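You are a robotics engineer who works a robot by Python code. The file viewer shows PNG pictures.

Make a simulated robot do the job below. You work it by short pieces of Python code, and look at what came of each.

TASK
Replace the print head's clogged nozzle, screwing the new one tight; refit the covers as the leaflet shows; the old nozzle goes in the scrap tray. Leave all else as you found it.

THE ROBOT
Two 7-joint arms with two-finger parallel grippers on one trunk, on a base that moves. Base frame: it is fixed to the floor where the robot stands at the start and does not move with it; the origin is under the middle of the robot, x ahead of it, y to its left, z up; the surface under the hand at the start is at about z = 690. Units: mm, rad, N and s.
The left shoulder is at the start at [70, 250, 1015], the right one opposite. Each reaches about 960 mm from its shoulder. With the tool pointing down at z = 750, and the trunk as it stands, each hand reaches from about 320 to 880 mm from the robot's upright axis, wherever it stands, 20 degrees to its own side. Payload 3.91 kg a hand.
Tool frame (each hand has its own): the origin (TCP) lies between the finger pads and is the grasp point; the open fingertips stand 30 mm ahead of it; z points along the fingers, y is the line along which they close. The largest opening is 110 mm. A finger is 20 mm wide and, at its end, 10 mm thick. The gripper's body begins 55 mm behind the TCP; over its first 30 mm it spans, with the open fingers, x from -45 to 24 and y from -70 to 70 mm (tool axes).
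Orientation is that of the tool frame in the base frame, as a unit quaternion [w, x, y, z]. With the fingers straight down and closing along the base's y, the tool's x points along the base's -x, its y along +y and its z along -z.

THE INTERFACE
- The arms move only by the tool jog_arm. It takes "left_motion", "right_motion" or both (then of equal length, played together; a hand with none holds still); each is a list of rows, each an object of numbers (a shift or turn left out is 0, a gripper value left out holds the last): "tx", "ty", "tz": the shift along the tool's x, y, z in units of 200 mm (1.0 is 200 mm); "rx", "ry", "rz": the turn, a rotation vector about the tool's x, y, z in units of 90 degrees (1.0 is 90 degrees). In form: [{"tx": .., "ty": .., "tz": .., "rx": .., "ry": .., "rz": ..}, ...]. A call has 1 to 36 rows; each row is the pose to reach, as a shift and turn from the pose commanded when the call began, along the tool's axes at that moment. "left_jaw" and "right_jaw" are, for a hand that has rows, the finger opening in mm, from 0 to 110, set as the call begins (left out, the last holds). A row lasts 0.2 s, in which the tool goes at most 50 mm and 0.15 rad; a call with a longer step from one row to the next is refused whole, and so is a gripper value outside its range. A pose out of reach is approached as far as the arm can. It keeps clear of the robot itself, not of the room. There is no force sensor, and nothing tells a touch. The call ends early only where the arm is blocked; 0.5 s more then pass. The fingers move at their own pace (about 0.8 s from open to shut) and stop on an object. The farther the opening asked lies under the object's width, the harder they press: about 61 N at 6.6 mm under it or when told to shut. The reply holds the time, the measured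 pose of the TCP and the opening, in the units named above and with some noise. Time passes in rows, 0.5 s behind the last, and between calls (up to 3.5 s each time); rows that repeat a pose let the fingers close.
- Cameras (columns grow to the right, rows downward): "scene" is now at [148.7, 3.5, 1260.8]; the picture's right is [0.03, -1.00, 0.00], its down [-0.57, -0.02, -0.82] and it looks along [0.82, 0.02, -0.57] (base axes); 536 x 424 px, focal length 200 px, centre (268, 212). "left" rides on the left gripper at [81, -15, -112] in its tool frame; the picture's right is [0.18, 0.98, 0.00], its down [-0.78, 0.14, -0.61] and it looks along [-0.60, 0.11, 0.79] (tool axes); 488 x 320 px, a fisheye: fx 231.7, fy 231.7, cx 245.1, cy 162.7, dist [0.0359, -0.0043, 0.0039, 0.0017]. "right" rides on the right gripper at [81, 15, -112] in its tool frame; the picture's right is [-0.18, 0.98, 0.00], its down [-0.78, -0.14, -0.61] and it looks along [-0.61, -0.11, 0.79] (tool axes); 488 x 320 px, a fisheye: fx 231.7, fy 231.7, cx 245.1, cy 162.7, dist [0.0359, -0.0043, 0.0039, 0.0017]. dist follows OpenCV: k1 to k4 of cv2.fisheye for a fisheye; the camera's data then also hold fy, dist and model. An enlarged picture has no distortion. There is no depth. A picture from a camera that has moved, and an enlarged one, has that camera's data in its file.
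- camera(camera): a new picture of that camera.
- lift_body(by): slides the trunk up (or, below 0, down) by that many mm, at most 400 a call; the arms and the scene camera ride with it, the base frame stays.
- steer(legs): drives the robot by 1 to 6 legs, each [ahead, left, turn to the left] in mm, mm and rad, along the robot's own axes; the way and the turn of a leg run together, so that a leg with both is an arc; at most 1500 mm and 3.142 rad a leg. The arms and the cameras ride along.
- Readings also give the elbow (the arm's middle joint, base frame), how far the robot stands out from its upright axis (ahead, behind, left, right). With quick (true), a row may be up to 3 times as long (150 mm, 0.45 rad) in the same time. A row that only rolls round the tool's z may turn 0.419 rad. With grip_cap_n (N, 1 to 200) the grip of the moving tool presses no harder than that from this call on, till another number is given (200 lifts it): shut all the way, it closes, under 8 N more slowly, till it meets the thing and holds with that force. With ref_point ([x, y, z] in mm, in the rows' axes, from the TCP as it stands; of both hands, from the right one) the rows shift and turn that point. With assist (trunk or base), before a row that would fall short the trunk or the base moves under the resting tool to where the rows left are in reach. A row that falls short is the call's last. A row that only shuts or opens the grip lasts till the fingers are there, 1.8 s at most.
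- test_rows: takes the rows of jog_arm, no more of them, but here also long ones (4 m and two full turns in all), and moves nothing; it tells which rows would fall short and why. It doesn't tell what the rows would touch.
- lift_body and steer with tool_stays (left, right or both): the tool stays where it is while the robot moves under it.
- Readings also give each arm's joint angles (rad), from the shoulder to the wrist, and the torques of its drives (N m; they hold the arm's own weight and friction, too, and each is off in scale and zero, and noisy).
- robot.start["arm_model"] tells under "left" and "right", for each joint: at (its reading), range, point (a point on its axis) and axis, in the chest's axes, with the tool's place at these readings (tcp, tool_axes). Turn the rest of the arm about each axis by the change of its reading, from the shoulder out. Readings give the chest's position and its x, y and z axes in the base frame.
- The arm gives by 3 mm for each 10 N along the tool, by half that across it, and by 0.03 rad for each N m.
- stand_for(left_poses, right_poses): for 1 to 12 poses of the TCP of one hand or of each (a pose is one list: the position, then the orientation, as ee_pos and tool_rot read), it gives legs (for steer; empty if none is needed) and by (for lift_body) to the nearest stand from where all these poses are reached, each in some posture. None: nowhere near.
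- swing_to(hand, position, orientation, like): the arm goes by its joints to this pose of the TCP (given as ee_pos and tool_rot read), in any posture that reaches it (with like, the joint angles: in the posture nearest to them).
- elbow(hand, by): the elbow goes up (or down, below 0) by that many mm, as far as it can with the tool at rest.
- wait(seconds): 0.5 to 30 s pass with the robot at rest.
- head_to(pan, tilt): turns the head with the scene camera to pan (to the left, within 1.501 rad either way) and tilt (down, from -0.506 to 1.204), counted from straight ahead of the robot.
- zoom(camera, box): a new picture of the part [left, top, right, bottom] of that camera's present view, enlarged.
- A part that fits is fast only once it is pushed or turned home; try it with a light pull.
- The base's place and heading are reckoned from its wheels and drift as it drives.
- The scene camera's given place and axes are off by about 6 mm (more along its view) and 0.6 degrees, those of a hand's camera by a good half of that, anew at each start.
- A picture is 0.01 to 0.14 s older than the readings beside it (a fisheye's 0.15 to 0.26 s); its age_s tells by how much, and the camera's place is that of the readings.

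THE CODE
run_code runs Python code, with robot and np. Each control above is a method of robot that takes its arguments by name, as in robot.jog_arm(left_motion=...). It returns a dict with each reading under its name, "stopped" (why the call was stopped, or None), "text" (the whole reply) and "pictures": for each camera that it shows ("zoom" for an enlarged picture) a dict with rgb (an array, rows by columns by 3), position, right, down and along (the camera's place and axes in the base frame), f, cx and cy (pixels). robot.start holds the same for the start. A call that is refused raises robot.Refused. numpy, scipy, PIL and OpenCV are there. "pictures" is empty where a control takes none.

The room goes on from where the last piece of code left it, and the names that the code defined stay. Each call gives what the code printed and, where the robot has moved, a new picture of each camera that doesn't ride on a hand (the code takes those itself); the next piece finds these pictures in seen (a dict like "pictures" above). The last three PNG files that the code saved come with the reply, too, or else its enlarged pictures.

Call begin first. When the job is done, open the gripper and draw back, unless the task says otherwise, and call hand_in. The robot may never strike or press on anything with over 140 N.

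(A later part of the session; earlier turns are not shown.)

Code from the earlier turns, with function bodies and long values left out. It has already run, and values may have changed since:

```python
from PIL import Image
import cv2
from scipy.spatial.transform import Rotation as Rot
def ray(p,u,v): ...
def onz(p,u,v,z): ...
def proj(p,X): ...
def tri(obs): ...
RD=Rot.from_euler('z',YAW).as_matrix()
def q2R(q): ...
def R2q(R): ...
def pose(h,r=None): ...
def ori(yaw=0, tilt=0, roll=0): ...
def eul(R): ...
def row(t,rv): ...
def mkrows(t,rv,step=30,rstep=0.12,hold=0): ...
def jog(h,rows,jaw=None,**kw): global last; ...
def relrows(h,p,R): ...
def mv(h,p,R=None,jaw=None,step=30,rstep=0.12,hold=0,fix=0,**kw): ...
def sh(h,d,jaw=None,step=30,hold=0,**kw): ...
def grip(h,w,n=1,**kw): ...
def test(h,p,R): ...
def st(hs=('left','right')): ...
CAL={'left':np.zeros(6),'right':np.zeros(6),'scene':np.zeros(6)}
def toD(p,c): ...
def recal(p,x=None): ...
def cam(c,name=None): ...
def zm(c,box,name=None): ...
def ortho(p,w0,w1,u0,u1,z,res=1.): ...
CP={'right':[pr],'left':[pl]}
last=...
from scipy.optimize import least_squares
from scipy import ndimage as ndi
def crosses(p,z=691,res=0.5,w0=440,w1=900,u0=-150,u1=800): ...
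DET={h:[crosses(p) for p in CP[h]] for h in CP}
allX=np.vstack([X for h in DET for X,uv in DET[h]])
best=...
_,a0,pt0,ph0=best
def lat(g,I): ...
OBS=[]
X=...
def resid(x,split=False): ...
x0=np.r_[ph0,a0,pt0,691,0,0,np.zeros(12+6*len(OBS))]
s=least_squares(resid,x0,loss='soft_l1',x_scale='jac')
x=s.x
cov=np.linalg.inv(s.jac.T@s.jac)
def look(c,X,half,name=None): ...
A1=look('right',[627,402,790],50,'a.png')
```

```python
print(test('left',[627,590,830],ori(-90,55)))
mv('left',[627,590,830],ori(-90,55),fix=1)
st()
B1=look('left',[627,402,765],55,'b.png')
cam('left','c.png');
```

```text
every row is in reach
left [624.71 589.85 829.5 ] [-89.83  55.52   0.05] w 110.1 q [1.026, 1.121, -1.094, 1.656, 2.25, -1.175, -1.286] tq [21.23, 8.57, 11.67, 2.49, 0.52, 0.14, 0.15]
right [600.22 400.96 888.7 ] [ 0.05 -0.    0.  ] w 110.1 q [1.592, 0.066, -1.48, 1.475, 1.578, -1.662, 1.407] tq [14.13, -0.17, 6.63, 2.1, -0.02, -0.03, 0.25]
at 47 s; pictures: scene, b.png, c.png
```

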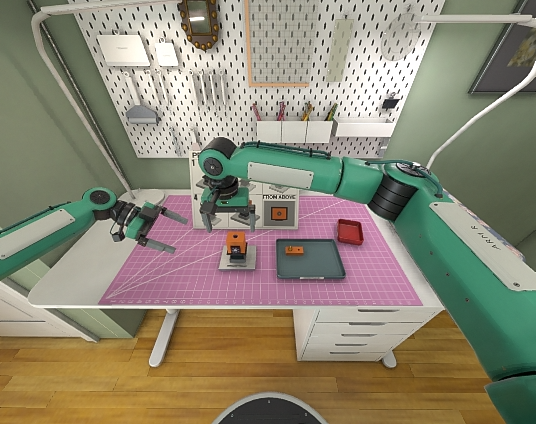

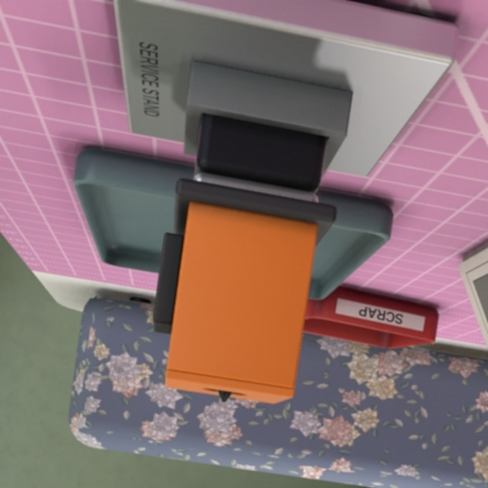

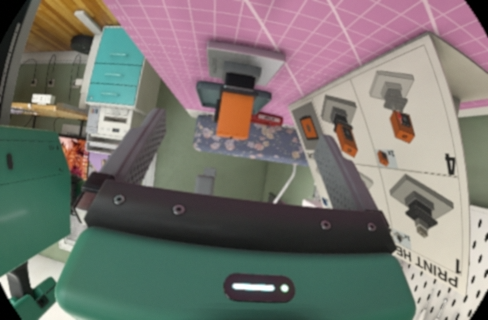

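```python
def plane(p,C,ax,half=40,res=None,name=None,marks=(),tick=10,size=600,gain=1.0):
    # ax: 'z' top view (up=+w,right=-u); 'u' side view (right=-w ; up=+z) ; 'w' front view (right=-u, up=+z)
    C=np.array(C,float); res=2*half/size
    ex,ey={'z':([0,-1,0],[-1,0,0]),'u':([-1,0,0],[0,0,-1]),'w':([0,-1,0],[0,0,-1])}[ax]
    ex=np.array(ex,float);ey=np.array(ey,float)
    a=(np.arange(size)-size/2)*res
    X=C+a[None,:,None]*ex+a[:,None,None]*ey
    uv=proj(p,X.reshape(-1,3)).astype(np.float32)
    im=cv2.remap(p['rgb'],uv[:,0].reshape(size,size),uv[:,1].reshape(size,size),cv2.INTER_CUBIC)
    if gain!=1: im=(255*(im/255.)**(1/gain)).astype(np.uint8)
    im=np.ascontiguousarray(im)
    ix=np.argmax(abs(ex));iy=np.argmax(abs(ey))
    for v in np.arange(np.ceil((C[ix]-half)/tick)*tick,C[ix]+half,tick):
        c=int(round((v-C[ix])*ex[ix]/res+size/2)); cv2.line(im,(c,0),(c,10),(255,255,0),1);cv2.putText(im,'%g'%v,(c-13,24),0,0.42,(255,255,0),1,cv2.LINE_AA)
        for v2 in np.arange(np.ceil((C[iy]-half)/tick)*tick,C[iy]+half,tick):
            r_=int(round((v2-C[iy])*ey[iy]/res+size/2)); cv2.circle(im,(c,r_),1,(0,255,255),-1)
    for v in np.arange(np.ceil((C[iy]-half)/tick)*tick,C[iy]+half,tick):
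        r_=int(round((v-C[iy])*ey[iy]/res+size/2)); cv2.line(im,(0,r_),(10,r_),(255,255,0),1);cv2.putText(im,'%g'%v,(12,r_+4),0,0.42,(255,255,0),1,cv2.LINE_AA)
    for m in marks:
        d=np.array(m)-C; cv2.drawMarker(im,(int(round(d@ex/res+size/2)),int(round(d@ey/res+size/2))),(0,255,0),cv2.MARKER_CROSS,14,1)
    if name: Image.fromarray(im).save(name)
    return im
print(tri([(A1,349,176),(B1,165,385)]),tri([(A1,365,357),(B1,294,396)]))
print('tip',tri([(A1,231,296),(B1,224,402)]))
plane(A1,[627,402,804],'z',45,name='a.png')
plane(B1,[627,431,760],'u',65,name='b.png');
```

```text
(array([604.028, 425.684, 811.169]), array([0.759, 0.759])) (array([646.   , 425.553, 808.666]), array([0.108, 0.108]))
tip (array([624.702, 399.584, 812.732]), array([0.523, 0.523]))
at 47 s; pictures: a.png, b.png
```

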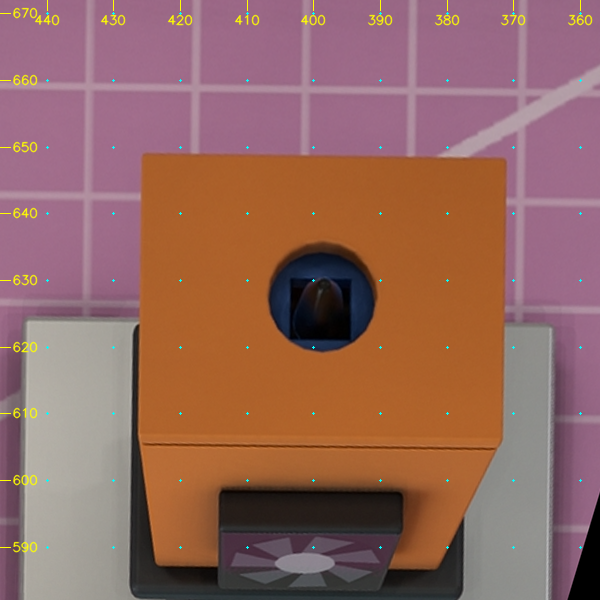

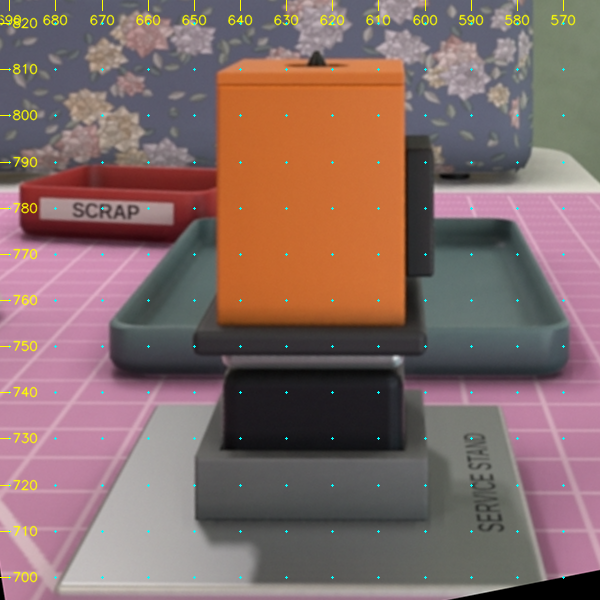

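```python
HY=-0.6
mv('right',[625,399.3,870],ori(HY),jaw=76,fix=1)
st('right')
mv('right',[625,399.3,793],ori(HY),step=15,fix=2)
st('right')
A2=look('right',[625,399,795],75,'a.png')
B2=look('left',[625,400,775],55)
plane(B2,[625,437,780],'u',55,name='b.png',marks=[pose('right')[0]]);
```

```text
right [625.51 399.49 870.5 ] [-0.76  0.02 -0.11] w 75.7 q [1.567, 0.054, -1.497, 1.396, 1.55, -1.642, 1.354] tq [14.27, -0.06, 6.18, 2.16, 0.09, -0.09, 0.32]
right [624.02 399.46 792.7 ] [-0.76  0.51 -0.25] w 75.7 q [1.484, 0.054, -1.585, 1.393, 1.477, -1.539, 1.354] tq [14.6, -0.23, 6.35, 2.69, 0.04, 0.0, 0.28]
at 51 s; pictures: scene, a.png, b.png
```

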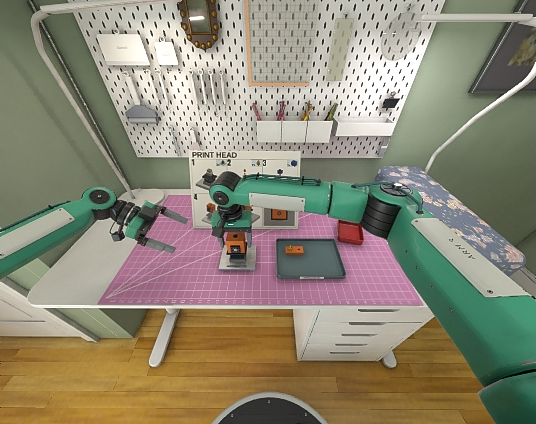

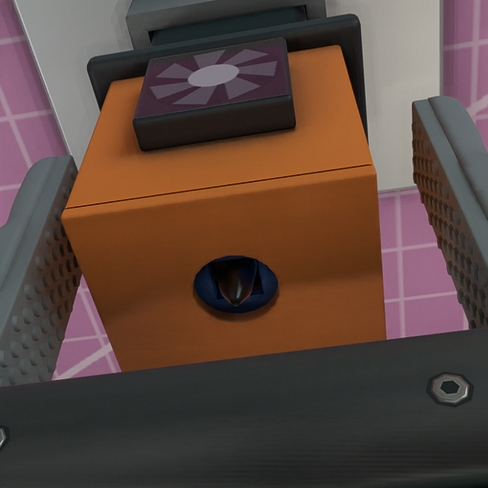

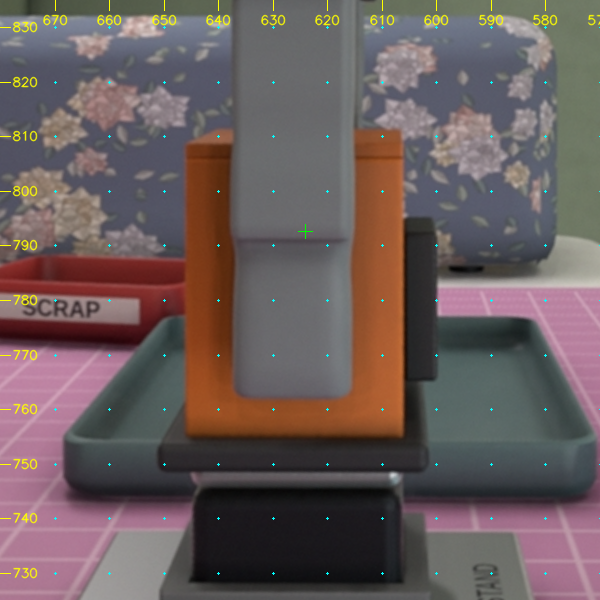

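```python
def avgpose(h,n=3):
    global last
    P=[];Rs=[]
    for i in range(n):
        last=robot.wait(seconds=0.5); p,R=pose(h);P.append(p);Rs.append(R)
    return np.mean(P,0),Rot.from_matrix(np.array(Rs)).mean().as_matrix()
grip('right',0,n=6,grip_cap_n=30)
st('right')
SHp,SHR=avgpose('right'); print(SHp,eul(SHR))
A3=look('right',[625,399,795],75)
sh('right',[0,0,8],step=2)
st('right')
A4=look('right',[625,399,795],75,'a.png')
B2=look('left',[625,400,760],65)
plane(B2,[625,426,760],'u',70,name='b.png',marks=[pose('right')[0]]);
```

```text
right [624.16 399.09 792.9 ] [-0.29  0.22 -0.54] w 53.7 q [1.484, 0.052, -1.585, 1.389, 1.48, -1.543, 1.346] tq [13.87, -1.91, 6.03, 2.98, 0.14, 0.9, 0.28]
[624.164 399.085 792.9  ] [-0.29   0.218 -0.542]
right [625.28 398.98 801.2 ] [-0.4   0.18 -0.32] w 53.7 q [1.491, 0.056, -1.574, 1.393, 1.487, -1.552, 1.344] tq [14.31, -0.32, 6.3, 2.84, 0.07, 0.06, 0.27]
at 57 s; pictures: scene, a.png, b.png
```

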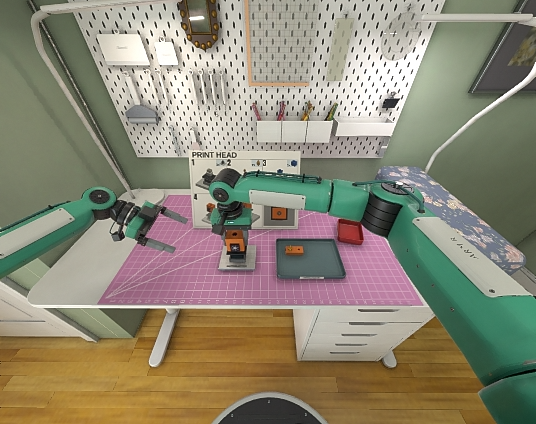

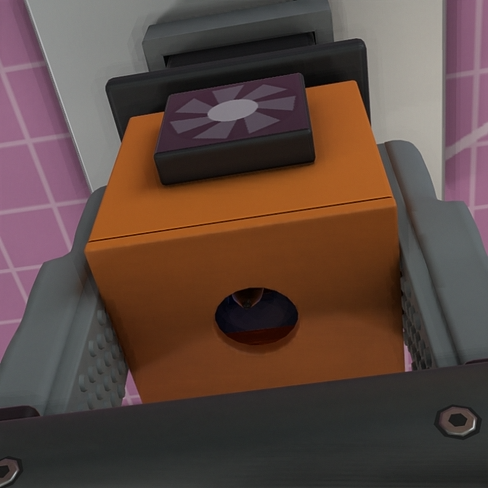

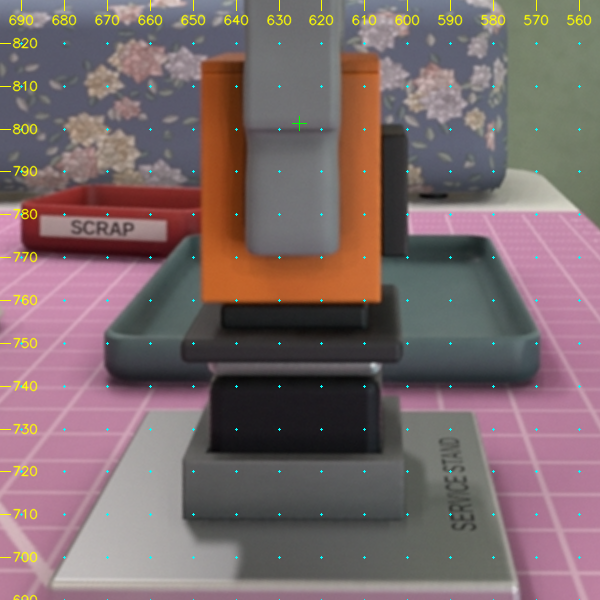

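```python
sh('right',[0,0,25],step=5)
st('right')
sh('right',[0,0,50],step=10)
st('right')
A5=look('right',[625,399,860],75)
B3=look('left',[625,400,790],50)
plane(B3,[625,410,790],'u',50,name='b.png');cam('right','a.png');
```

```text
right [626.13 398.98 825.4 ] [-0.4   0.18 -0.32] w 53.7 q [1.518, 0.056, -1.546, 1.4, 1.508, -1.585, 1.347] tq [14.43, -0.47, 6.3, 2.12, 0.07, -0.16, 0.28]
right [624.64 398.41 876.1 ] [-0.4   0.06 -0.34] w 53.7 q [1.576, 0.056, -1.491, 1.401, 1.555, -1.655, 1.349] tq [15.08, -0.32, 6.48, 1.99, 0.04, -0.16, 0.29]
at 60 s; pictures: scene, b.png, a.png
```

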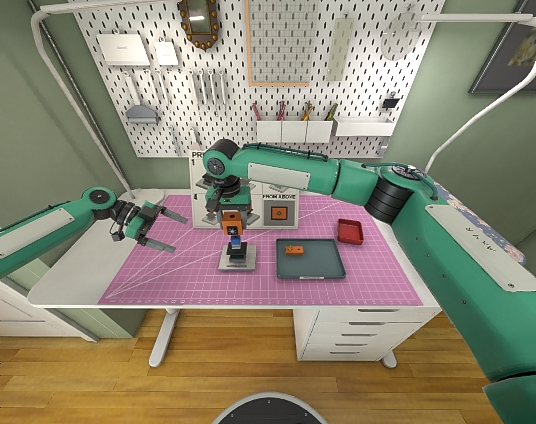

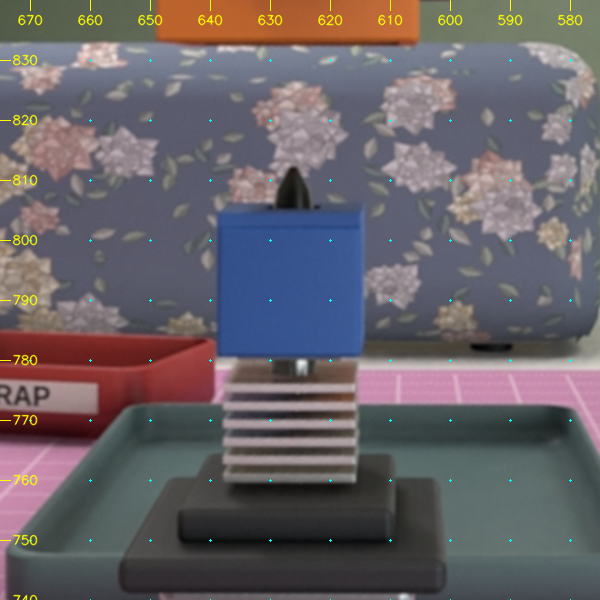

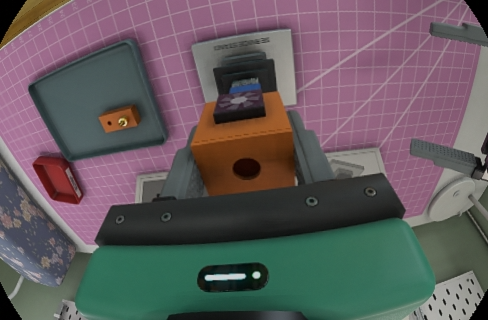

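```python
mv('right',[520,320,876],SHR)
mv('right',[520,320,742],SHR,step=20,fix=1)
st('right')
B4=look('left',[520,320,710],40)
plane(B4,[520,346,715],'u',45,name='b.png');cam('right','a.png');
```

```text
right [519.51 318.84 741.5 ] [-0.29 -0.04 -1.06] w 53.7 q [1.388, 0.284, -1.651, 1.848, 1.361, -1.51, 1.587] tq [12.1, -1.12, 6.46, 3.56, 0.14, -0.15, 0.29]
at 64 s; pictures: scene, b.png, a.png
```

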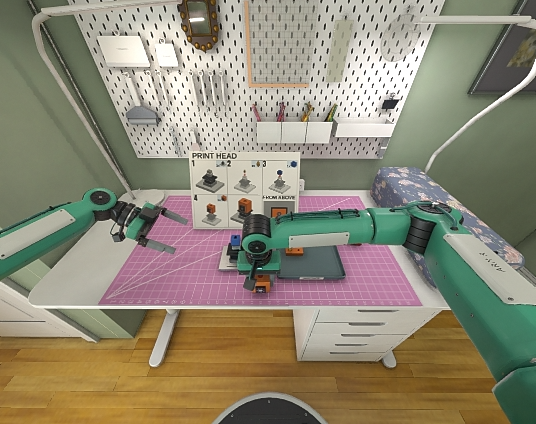

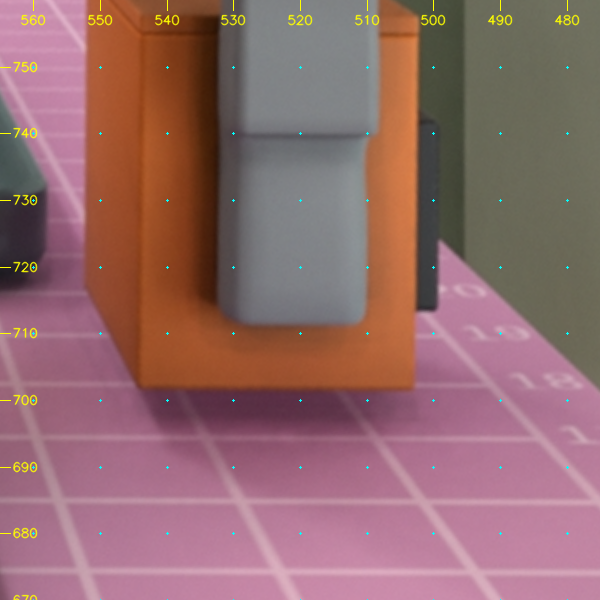

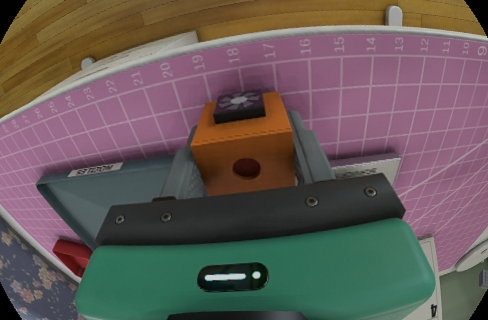

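```python
AM=robot.start['arm_model']
def jac(h,r=None):
    r=r or last; m=AM[h]; q=np.array(r[h+'_joint angles'])-np.array(m['at'])
    R=np.eye(3);t=np.zeros(3);ax=[];pt=[]
    for i in range(7):
        a=R@np.array(m['axis'][i]);a/=np.linalg.norm(a);p=R@np.array(m['point'][i])+t
        ax.append(a);pt.append(p)
        Q=Rot.from_rotvec(a*q[i]).as_matrix();R=Q@R;t=Q@(t-p)+p
    tcp=R@np.array(m['tcp'])+t
    C=RD.T@np.array(r['chest axes']).T
    C=RD.T@np.array(r['chest axes'])if (RD.T@np.array(r['chest axes']))[0,0]>C[0,0] else C
    return np.array([np.r_[C@np.cross(a,tcp-p)/1000,C@a] for a,p in zip(ax,pt)]).T
def wrench(h,tq0):
    d=np.array(last[h+'_joint torques'])-tq0
    Wt=1/np.array([.5,.5,.3,.4,.08,.08,.04])
    return np.linalg.lstsq(jac(h).T*Wt[:,None],d*Wt,rcond=None)[0]  # what the hand exerts
def tq(h): return np.array(last[h+'_joint torques'])
def steps(h,d,n,tq0=None,flim=None):
    tq0=tq(h) if tq0 is None else tq0; p0=pose(h)[0]
    for i in range(1,n+1):
        sh(h,d); p,R=pose(h); F=wrench(h,tq0)
        print(i,p.round(1),'lag',(p-p0-i*np.array(d)).round(1),eul(R).round(1),'F',F[:3].round(1),F[3:].round(2),last[h+'_width'])
        if last['stopped'] or (flim and abs(F[2])>flim): break
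steps('right',[0,0,-1.5],8,flim=7)
B4=look('left',[520,320,710],40)
plane(B4,[520,346,715],'u',45,name='b.png');
```

```text
1 [518.7 320.8 740.1] lag [-0.8  1.9  0.1] [-0.3 -0.  -1.1] F [-2.  -3.4 -0.2] [ 0.86 -0.55 -0.03] 53.7
2 [519.1 319.  738.5] lag [-0.4  0.2  0. ] [-0.3 -0.  -1.1] F [-1.3 -3.3 -0.8] [ 0.82 -0.44 -0.03] 53.7
3 [519.9 319.2 737.5] lag [0.4 0.4 0.5] [-0.3 -0.  -1.1] F [-0.5 -0.9 -0.8] [ 0.34 -0.25 -0.03] 53.7
4 [520.5 319.7 736.6] lag [0.9 0.9 1.1] [-0.3 -0.  -1.1] F [-2.2 -3.6 -0.1] [ 0.84 -0.55 -0.03] 53.7
5 [520.5 320.  736.8] lag [1.  1.1 2.8] [-0.3  0.  -0.8] F [-0.9 -1.1 -1.4] [ 0.08 -0.15 -0.01] 53.7
6 [520.4 319.8 736.7] lag [0.9 1.  4.2] [-0.3  0.3 -0.8] F [-1.1 -2.2 -6.2] [ 0.78 -0.29  0.04] 53.7
7 [520.4 319.8 736.7] lag [0.9 1.  5.7] [-0.3  0.2 -0.7] F [ 0.4 -0.9 -8.3] [ 0.64 -0.03  0.03] 53.7
at 68 s; pictures: scene, b.png
```

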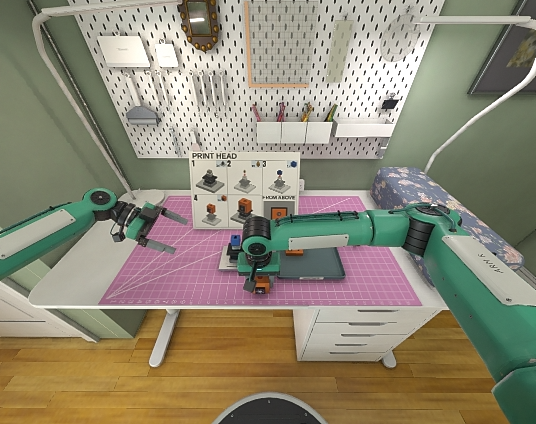

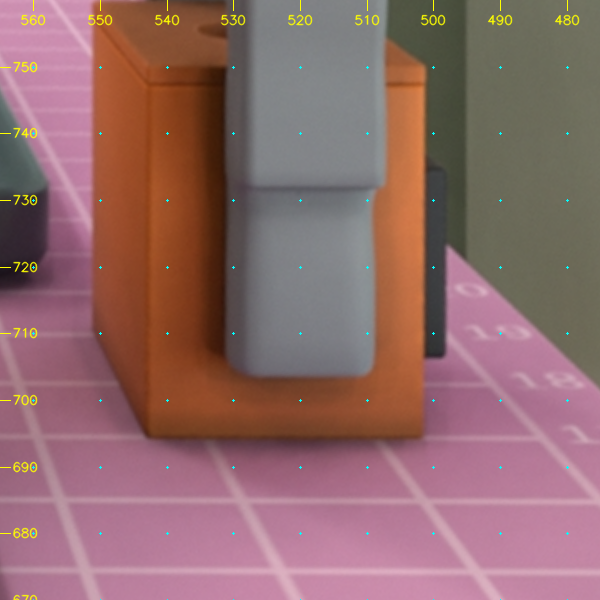

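```python
sh('right',[0,0,2.5])
grip('right',76,n=3)
st('right')
PUT_SH=pose('right')
CMD={h:pose(h) for h in('left','right')}
LOG=[]
def jog(h,rows,jaw=None,**kw):
    global last
    a={h+'_motion':rows}
    if jaw is not None: a[h+'_jaw']=jaw
    last=robot.jog_arm(**a,**kw)
    e=rows[-1];p,R=CMD[h]
    CMD[h]=(p+R@np.array([e['tx'],e['ty'],e['tz']])*200,R@Rot.from_rotvec(np.array([e['rx'],e['ry'],e['rz']])*np.pi/2).as_matrix())
    if last['stopped']:
        print('STOPPED',last['stopped'],'- resync');CMD[h]=pose(h)
    LOG.append((h,CMD[h],pose(h)))
    return last
def relrows(h,p,R):
    p0,Rc=CMD[h]
    R=Rc if R is None else R
    return Rc.T@(np.array(p,float)-p0),Rot.from_matrix(Rc.T@R).as_rotvec()
def mv(h,p,R=None,jaw=None,step=30,rstep=0.12,hold=0,**kw):
    t,rv=relrows(h,p,R)
    return jog(h,mkrows(t,rv,step,rstep,hold),jaw,**kw)
def sh(h,d,jaw=None,step=30,hold=0,**kw):
    return mv(h,CMD[h][0]+np.array(d,float),None,jaw,step,hold=hold,**kw)
def st(hs=('left','right')):
    if isinstance(hs,str): hs=[hs]
    for h in hs:
        p,R=pose(h); print(h,'meas',p.round(1),eul(R).round(1),'cmd',CMD[h][0].round(1),eul(CMD[h][1]).round(1),'w',last[h+'_width'],'q',last[h+'_joint angles'])
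sh('right',[0,0,130],step=20);st('right')
mv('right',[625,399.3,870],ori(HY),jaw=46);st('right')
A6=look('right',[625,399,795],30)
plane(A6,[625,399,804.5],'z',25,name='a.png',tick=5,gain=1.3)
B3=look('left',[625,400,820],50)
plane(B3,[625,410,820],'u',50,name='b.png',marks=[pose('right')[0]-[0,0,30]]);
```

```text
right [518.4  320.35 733.5 ] [-0.29  0.11 -0.56] w 76.3 q [1.374, 0.286, -1.656, 1.847, 1.342, -1.496, 1.585] tq [12.63, -0.96, 6.24, 3.49, 0.02, -0.1, 0.27]
right meas [520.5 321.8 865.3] [-0.3  0.1 -0.6] cmd [518.4 320.3 863.5] [-0.3  0.1 -0.6] w 76.3 q [1.543, 0.284, -1.494, 1.887, 1.56, -1.653, 1.606]
right meas [626.3 398.7 869.7] [-0.5 -0.2 -0.2] cmd [625.  399.3 870. ] [-0.6 -0.   0. ] w 46.4 q [1.552, 0.052, -1.482, 1.389, 1.534, -1.653, 1.346]
at 73 s; pictures: scene, a.png, b.png
```

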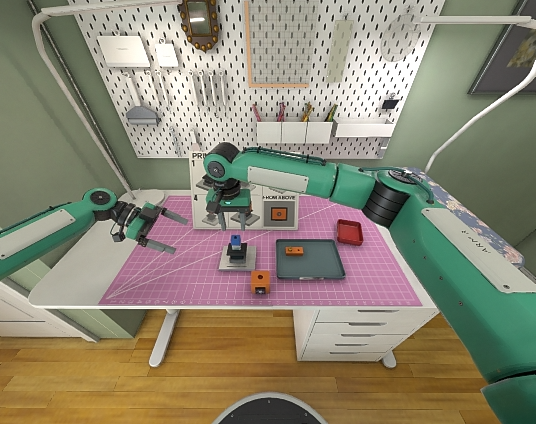

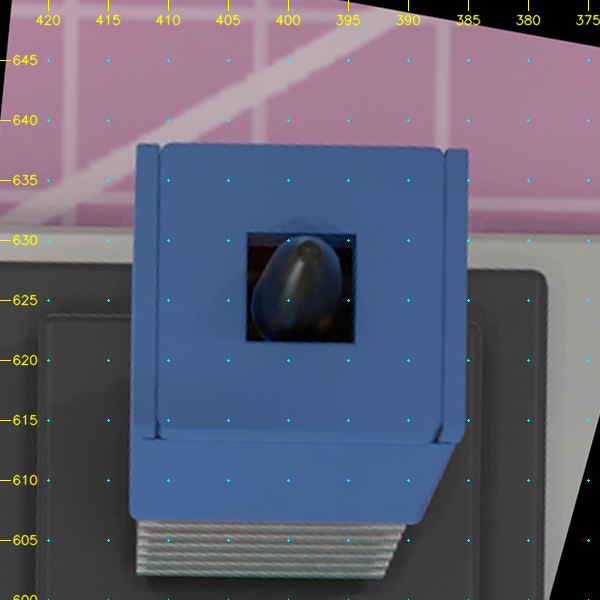

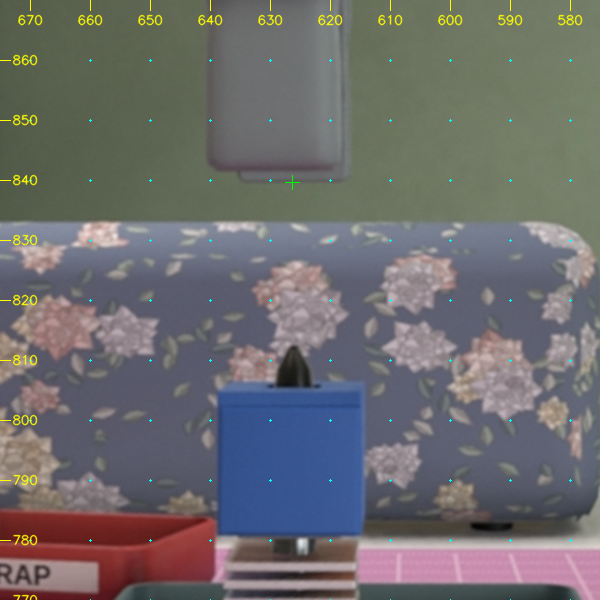

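```python
def settle(t=0.5):
    global last
    last=robot.wait(seconds=t)
p=cam('left');u,v=proj(p,np.array([626,425,835.]))[0];BOX=[u-40,v-40,u+40,v+40]
ref=zm('left',BOX)
def gray(p): return p['rgb'].astype(np.float32).mean(2)
def track(a,b,box):
    x0,y0,x1,y1=[int(v) for v in box];T=gray(a)[y0:y1,x0:x1]
    c=cv2.matchTemplate(gray(b),T,cv2.TM_CCOEFF_NORMED);i,j=np.unravel_index(c.argmax(),c.shape)
    try:
        di=0.5*(c[i-1,j]-c[i+1,j])/(c[i-1,j]-2*c[i,j]+c[i+1,j]); dj=0.5*(c[i,j-1]-c[i,j+1])/(c[i,j-1]-2*c[i,j]+c[i,j+1])
    except IndexError: di=dj=0
    return np.array([j+dj-x0,i+di-y0]),c.max()
def onp(p,uv,k,val):
    o,d=ray(p,*uv);return o+d*(val-o[k])/d[k]
fc=proj(ref,np.array([628,432,850.]))[0];sc=proj(ref,np.array([626,412,803.]))[0]
p0=pose('right')[0];c0=CMD['right'][0].copy()
for d in [[1,0,0]]*3+[[-1,0,0]]*6+[[1,0,0]]*3+[[0,0,-1]]*4+[[0,0,1]]*4+[[0,0,0]]*2:
    sh('right',d,hold=1);z=zm('left',BOX)
    df,c=track(ref,z,[fc[0]-70,fc[1]-60,fc[0]+70,fc[1]+50]);ds,c2=track(ref,z,[sc[0]-70,sc[1]-40,sc[0]+70,sc[1]+50])
    print((CMD['right'][0]-c0).round(1),'read',(pose('right')[0]-p0).round(1),'img',(onp(ref,fc+df-ds,1,432)-onp(ref,fc,1,432)).round(2),'bg',ds.round(1),round(c,2))
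```

```text
[1. 0. 0.] read [1.2 0.2 0.5] img [-0.14  0.   -0.03] bg [-0.  -0.4] 0.98
[2. 0. 0.] read [ 3.1  0.8 -0.3] img [0.85 0.   0.01] bg [ 0.1 -0.1] 0.98
[3. 0. 0.] read [ 3.1  0.9 -0.3] img [ 1.74  0.   -0.01] bg [ 0.1 -0.2] 0.98
[2. 0. 0.] read [ 3.1  0.9 -0.3] img [ 1.75  0.   -0.02] bg [ 0.1 -0.2] 0.98
[1. 0. 0.] read [1.5 0.5 0.5] img [1.15 0.   0.02] bg [-0.  -0.2] 0.98
[0. 0. 0.] read [-1.3  1.5  0.6] img [-0.84  0.    0.  ] bg [-0.1 -0.1] 0.98
[-1.  0.  0.] read [-2.4  0.2  0.7] img [-1.91  0.    0.04] bg [-0.  -0.1] 0.98
[-2.  0.  0.] read [-1.4  0.4 -0.6] img [-2.24  0.    0.02] bg [ 0.  -0.2] 0.97
[-3.  0.  0.] read [-3.4  0.5 -0.1] img [-3.42  0.   -0.96] bg [ 0.2 -0.3] 0.97
[-2.  0.  0.] read [-2.5  0.1  0.5] img [-3.99  0.   -0.99] bg [ 0.  -0.2] 0.96
[-1.  0.  0.] read [-1.3 -0.1  1.5] img [-2.98  0.   -0.03] bg [ 0.1 -0.2] 0.97
[0. 0. 0.] read [-0.4 -0.5  0.5] img [-1.1   0.   -0.05] bg [ 0.2 -0.3] 0.98
[ 0.  0. -1.] read [ 0.   1.3 -0.3] img [-0.87  0.   -0.64] bg [ 0.2 -0.2] 0.98
[ 0.  0. -2.] read [-1.4  0.6 -1.3] img [-0.9   0.   -1.65] bg [ 0.1 -0.3] 0.98
[ 0.  0. -3.] read [ 0.  -0.3 -3. ] img [-0.9   0.   -2.86] bg [ 0.  -0.1] 0.97
[ 0.  0. -4.] read [-0.1 -0.  -4. ] img [-0.92  0.   -3.08] bg [ 0.  -0.2] 0.94
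[ 0.  0. -3.] read [-0.8  0.8 -2.3] img [-0.96  0.   -3.16] bg [ 0.1 -0.2] 0.91
[ 0.  0. -2.] read [ 0.3 -0.2 -1.8] img [-1.04  0.   -2.32] bg [-0.  -0.2] 0.98
[ 0.  0. -1.] read [-0.2  2.4 -0.6] img [-1.05  0.   -2.12] bg [ 0.1 -0.2] 0.98
[0. 0. 0.] read [-0.4 -0.5  0.6] img [-1.06  0.   -1.12] bg [ 0.1 -0.2] 0.99
[0. 0. 0.] read [-0.4 -0.4  0.6] img [-1.07  0.   -0.2 ] bg [ 0.  -0.2] 0.98
[0. 0. 0.] read [-0.4 -0.4  0.6] img [-1.1   0.   -0.22] bg [ 0.1 -0.2] 0.98
at 84 s; pictures: scene, 176_zoom.png, 178_zoom.png, 180_zoom.png
```

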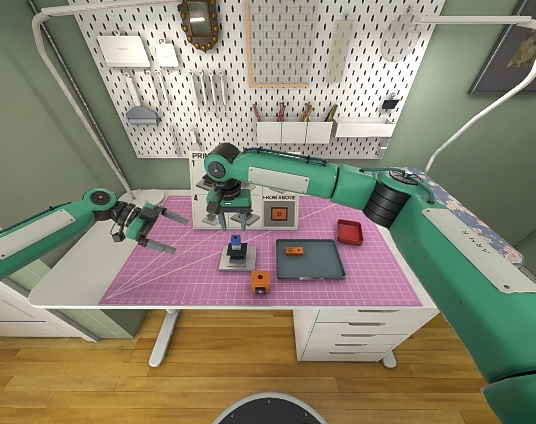

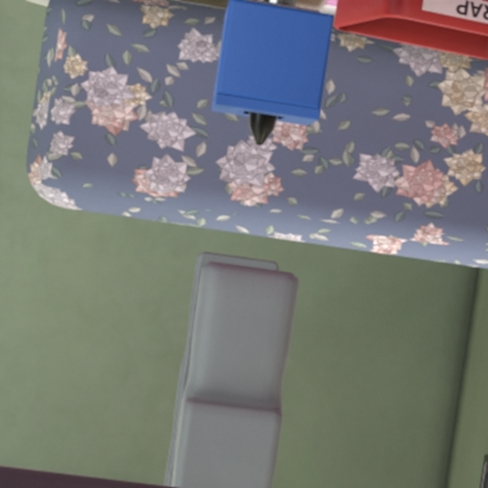

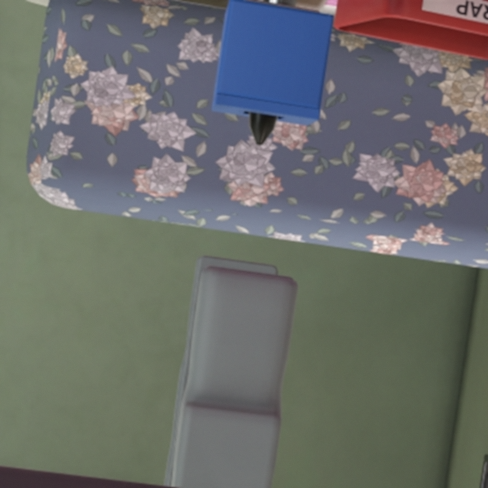

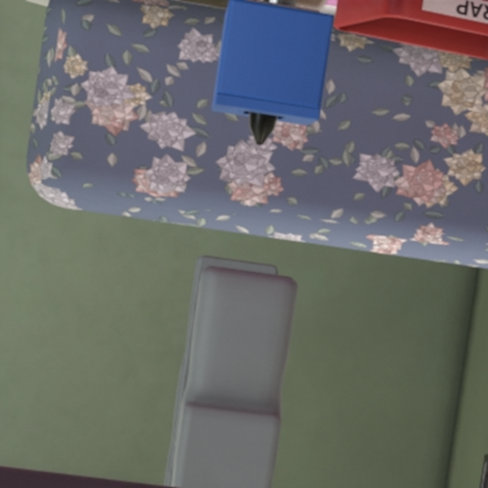

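```python
mv('right',[624.7,399.3,814],ori(HY),step=10,hold=1);st('right')
A7=look('right',[625,399,795],45,'a.png')
B3=look('left',[625,400,795],45)
plane(B3,[625,420,795],'u',35,name='b.png',tick=5);
```

```text
right meas [624.8 399.9 813.1] [-0.5 -0.2 -0.2] cmd [624.7 399.3 814. ] [-0.6 -0.   0. ] w 46.4 q [1.485, 0.054, -1.548, 1.389, 1.48, -1.573, 1.346]
at 86 s; pictures: scene, a.png, b.png
```

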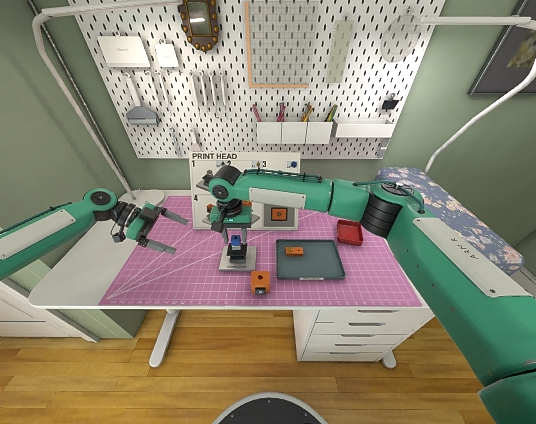

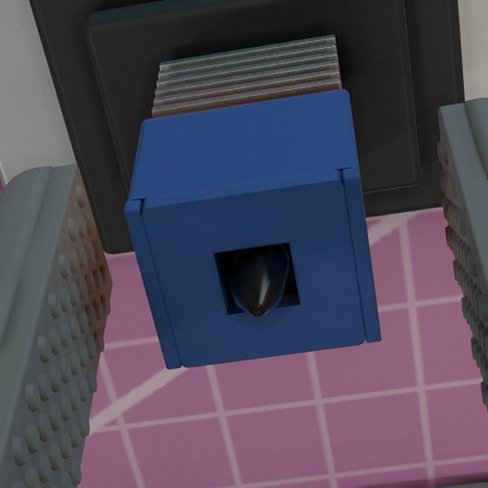

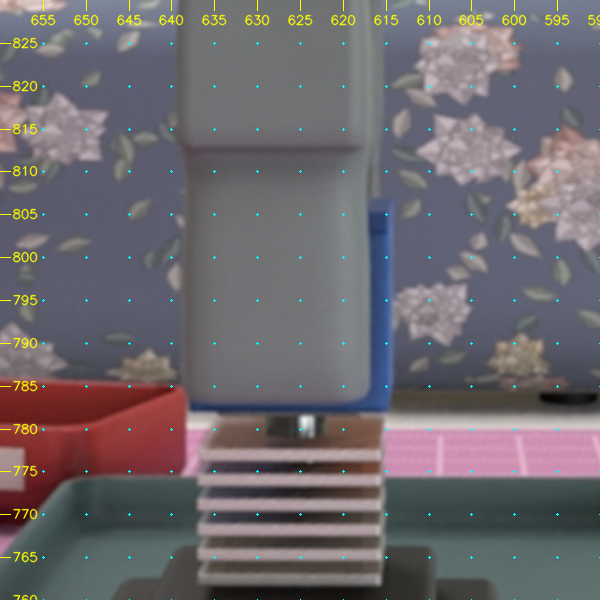

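```python
a=onz(A7,75,168,783.5);b=onz(A7,440,107,783.5);c=onz(A7,126,206,804.5);d=onz(A7,358,170,804.5);e=onz(A7,166,368,804.5);f=onz(A7,381,341,804.5)
print(a,b,(a+b)/2,(c+d+e+f)/4,c,d,e,f)
du=((c+d+e+f)/4-(a+b)/2)[1]
sh('right',[-0.3,np.clip(du,-1.5,1.5),1.5],hold=1)
t0=tq('right')
grip('right',0,n=6,grip_cap_n=18);st('right');print(wrench('right',t0))
SOCKp=(CMD['right'][0].copy(),CMD['right'][1].copy())
A8=look('right',[625,399,795],45)
B8=look('left',[625,400,795],45)
steps('right',[0,0,2],4,tq0=t0)
A9=look('right',[625,399,800],45,'a.png')
B9=look('left',[625,400,795],45)
Image.fromarray(np.hstack([plane(B8,[625,415,795],'u',35,tick=5),plane(B9,[625,415,795],'u',35,tick=5)])).save('b.png')
```

```text
[615.654 377.915 783.5  ] [615.544 426.128 783.5  ] [615.599 402.022 783.5  ] [623.114 401.12  804.5  ] [611.04  387.944 804.5  ] [611.197 414.831 804.5  ] [634.792 387.161 804.5  ] [635.427 414.545 804.5  ]
right meas [626.3 399.1 815.2] [-0.7  0.  -0.2] cmd [624.4 398.4 815.5] [-0.6 -0.   0. ] w 27.4 q [1.489, 0.056, -1.546, 1.395, 1.48, -1.578, 1.349]
[-0.709 -0.532 -0.688  0.163 -0.147  0.032]
1 [626.3 399.1 815.2] lag [ 0.  0. -2.] [-0.7 -0.1 -0.2] F [-2.3 -2.4  2.7] [ 0.19 -0.27 -0.02] 27.4
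2 [625.5 398.6 819.4] lag [-0.8 -0.4  0.2] [-0.8 -0.1 -0.2] F [-0.6  0.4  0.5] [-0.09 -0.09  0.06] 27.4
3 [625.4 397.1 819.2] lag [-1. -2. -2.] [-0.5 -0.1 -0.2] F [-1.6 -3.5  1. ] [ 0.18 -0.27 -0.02] 27.4
4 [625.  398.2 822.6] lag [-1.3 -0.8 -0.6] [-0.5 -0.1 -0.2] F [-1.  -0.8  0.3] [-0.14 -0.15  0.02] 27.4
at 91 s; pictures: scene, a.png, b.png
```

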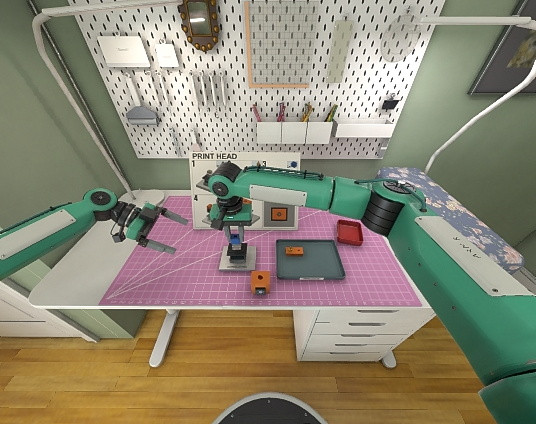

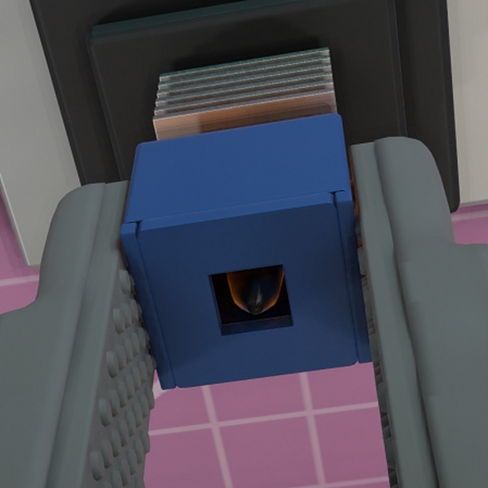

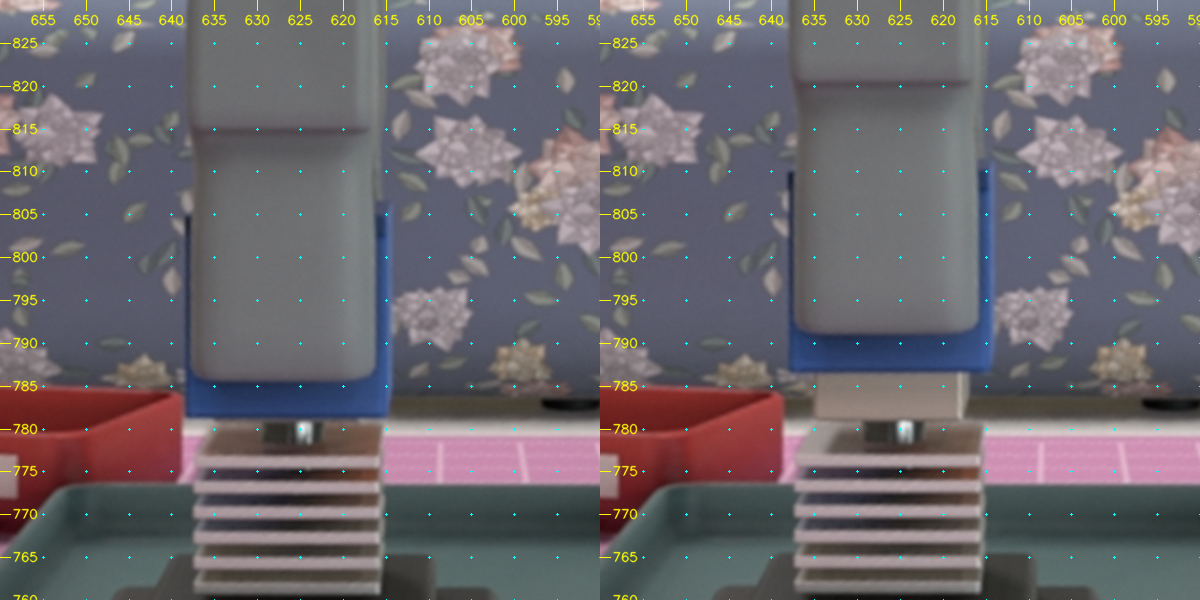

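```python
sh('right',[0,0,24],step=4);st('right')
B10=look('left',[625,400,800],42)
sh('right',[0,0,25],step=10)
mv('right',[520,430,872])
mv('right',[520,430,734],step=20,hold=1);st('right')
B11=look('left',[520,430,710],42)
plane(B10,[625,400,800],'u',30,tick=5,name='a.png')
plane(B11,[520,444,710],'u',30,tick=5,name='b.png');
```

```text
right meas [626.4 398.5 846.6] [-0.5 -0.1 -0.2] cmd [624.4 398.4 847.5] [-0.6 -0.   0. ] w 27.4 q [1.524, 0.058, -1.51, 1.398, 1.511, -1.623, 1.349]
right meas [521.5 428.3 733.2] [-0.5 -0.  -0.4] cmd [520. 430. 734.] [-0.6 -0.   0. ] w 27.4 q [1.393, 0.012, -1.67, 1.597, 1.388, -1.48, 1.613]
at 97 s; pictures: scene, a.png, b.png
```

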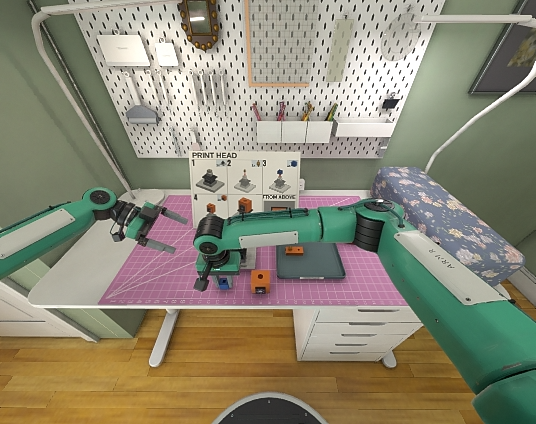

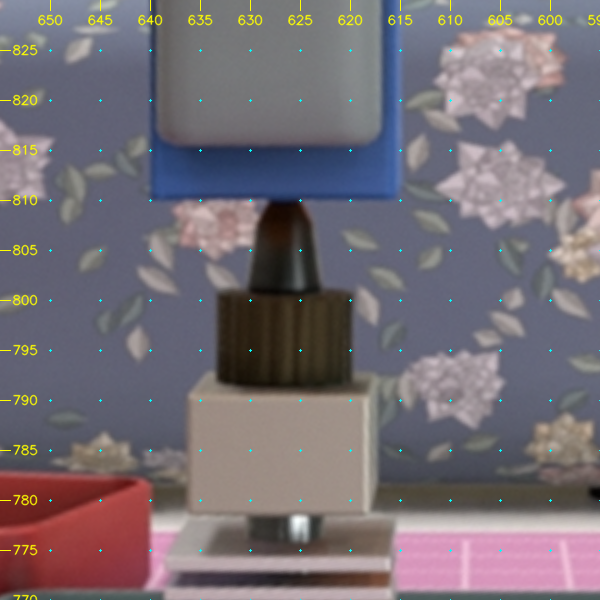

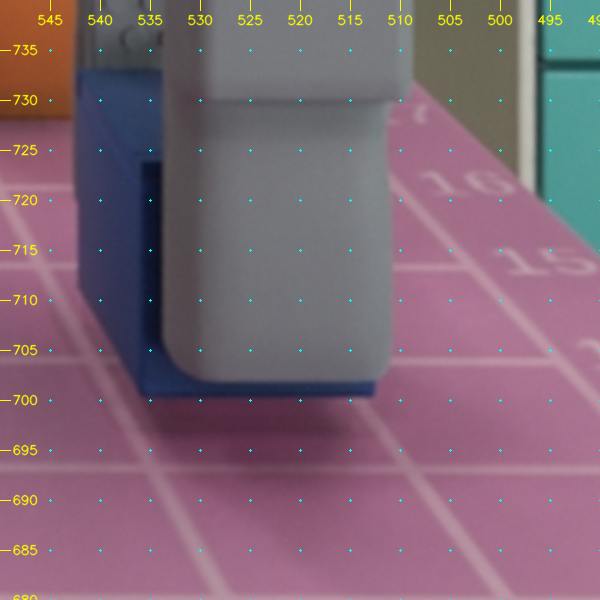

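```python
steps('right',[0,0,-1.5],5,flim=5)
B11=look('left',[520,430,710],42)
grip('right',46,n=3); PUT_SOCK=(CMD['right'][0].copy(),CMD['right'][1].copy())
A11=look('right',[520,430,710],45)
B12=look('left',[520,430,710],42)
Image.fromarray(np.hstack([plane(B11,[520,444,710],'u',30,tick=5),plane(B12,[520,444,710],'u',30,tick=5)])).save('b.png')
mv('right',[520,430,870],step=25)
mv('right',[624.4,398.4,860],ori(HY),jaw=32,hold=1);st('right')
A12=look('right',[625,399,800],40,'a.png')
print(PUT_SOCK)
```

```text
1 [521.2 428.1 731.9] lag [-0.3 -0.1  0.2] [-0.5 -0.  -0.4] F [ 0.4  1.2 -0.2] [-0.26  0.03 -0.05] 27.4
2 [522.1 429.4 730.1] lag [ 0.6  1.1 -0.1] [-0.5 -0.  -0.4] F [ 2.5  4.3 -1.1] [-0.83  0.46 -0.  ] 27.4
3 [521.5 429.  729. ] lag [0.  0.8 0.3] [-0.5 -0.  -0.4] F [-0.5 -0.1  0.1] [-0.17 -0.05 -0.04] 27.4
4 [520.7 429.3 728.8] lag [-0.8  1.1  1.6] [-0.5 -0.  -0.4] F [ 0.4  0.1 -0.4] [-0.1   0.11  0.03] 27.4
5 [520.6 429.3 728.7] lag [-0.9  1.   3. ] [-0.5 -0.2 -0.3] F [ 0.8  1.9 -4.6] [-0.34  0.2  -0.01] 27.4
right meas [626.4 397.2 861.5] [-0.4 -0.1 -0.1] cmd [624.4 398.4 860. ] [-0.6 -0.   0. ] w 32.6 q [1.55, 0.058, -1.503, 1.4, 1.536, -1.634, 1.349]
(array([520. , 430. , 726.5]), array([[-1.  ,  0.01, -0.  ],
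       [ 0.01,  1.  ,  0.  ],
       [-0.  , -0.  , -1.  ]]))
at 104 s; pictures: scene, b.png, a.png
```

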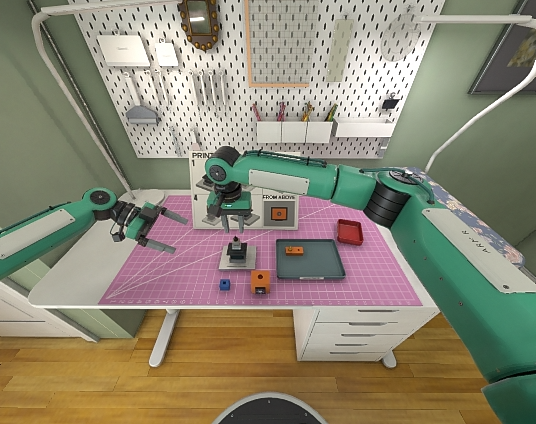

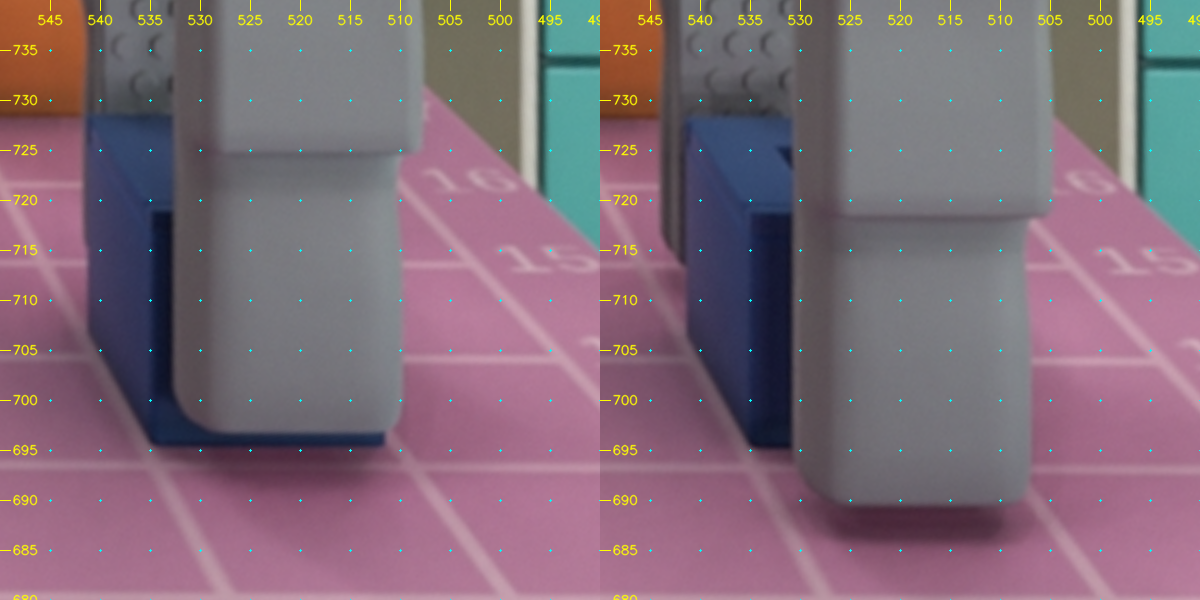

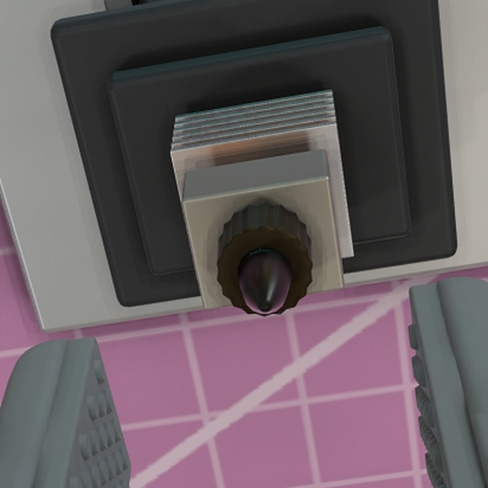

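```python
def roll(h,deg,dz=0,rate=12,jaw=None,hold=0,**kw):
    # deg>0: counter-clockwise seen from above (tool pointing down)
    n=int(np.ceil(abs(deg)/rate)); assert n+hold<=36
    rows=[row(np.array([0,0,-dz*i/n]),np.array([0,0,-np.radians(deg)*i/n])) for i in range(1,n+1)]
    return jog(h,rows+rows[-1:]*hold,jaw,**kw)
for d in(-85,230):
    n=20
    print(robot.test_rows(right_motion=[row(np.zeros(3),np.array([0,0,-np.radians(d)*i/n])) for i in range(1,n+1)])['text'])
mv('right',[624.4,398.4,827],ori(HY),step=10,hold=1)
p=cam('right');pp,RR=pose('right');u,v=proj(p,pp+RR@[0,0,24])[0];NB=[u-30,v-30,u+30,v+30];print(NB)
V=[]
V.append((0,zm('right',NB),look('left',[625,400,800],42)))
for a,d in((90,90),(180,90)):
    roll('right',d,rate=15,hold=1);settle();st('right')
    V.append((a,zm('right',NB),look('left',[625,400,800],42)))
Image.fromarray(np.hstack([v[1]['rgb'] for v in V])).save('a.png')
Image.fromarray(np.hstack([plane(v[2],[625,400,800],'u',30,tick=5,size=480) for v in V])).save('b.png')
```

```text
every row is in reach
every row is in reach
[np.float64(215.28445177884026), np.float64(100.44662284243208), np.float64(275.28445177884026), np.float64(160.44662284243208)]
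right meas [626.3 396.5 828.2] [89.4 -0.1  0.3] cmd [624.4 398.4 827. ] [89.4 -0.   0. ] w 32.6 q [1.527, 0.063, -1.56, 1.398, 1.527, -1.569, -0.223]
right meas [624.4 398.3 826.4] [179.4  -0.1   0.5] cmd [624.4 398.4 827. ] [179.4  -0.    0. ] w 32.6 q [1.517, 0.059, -1.545, 1.4, 1.508, -1.587, -1.789]
at 109 s; pictures: scene, a.png, b.png
```

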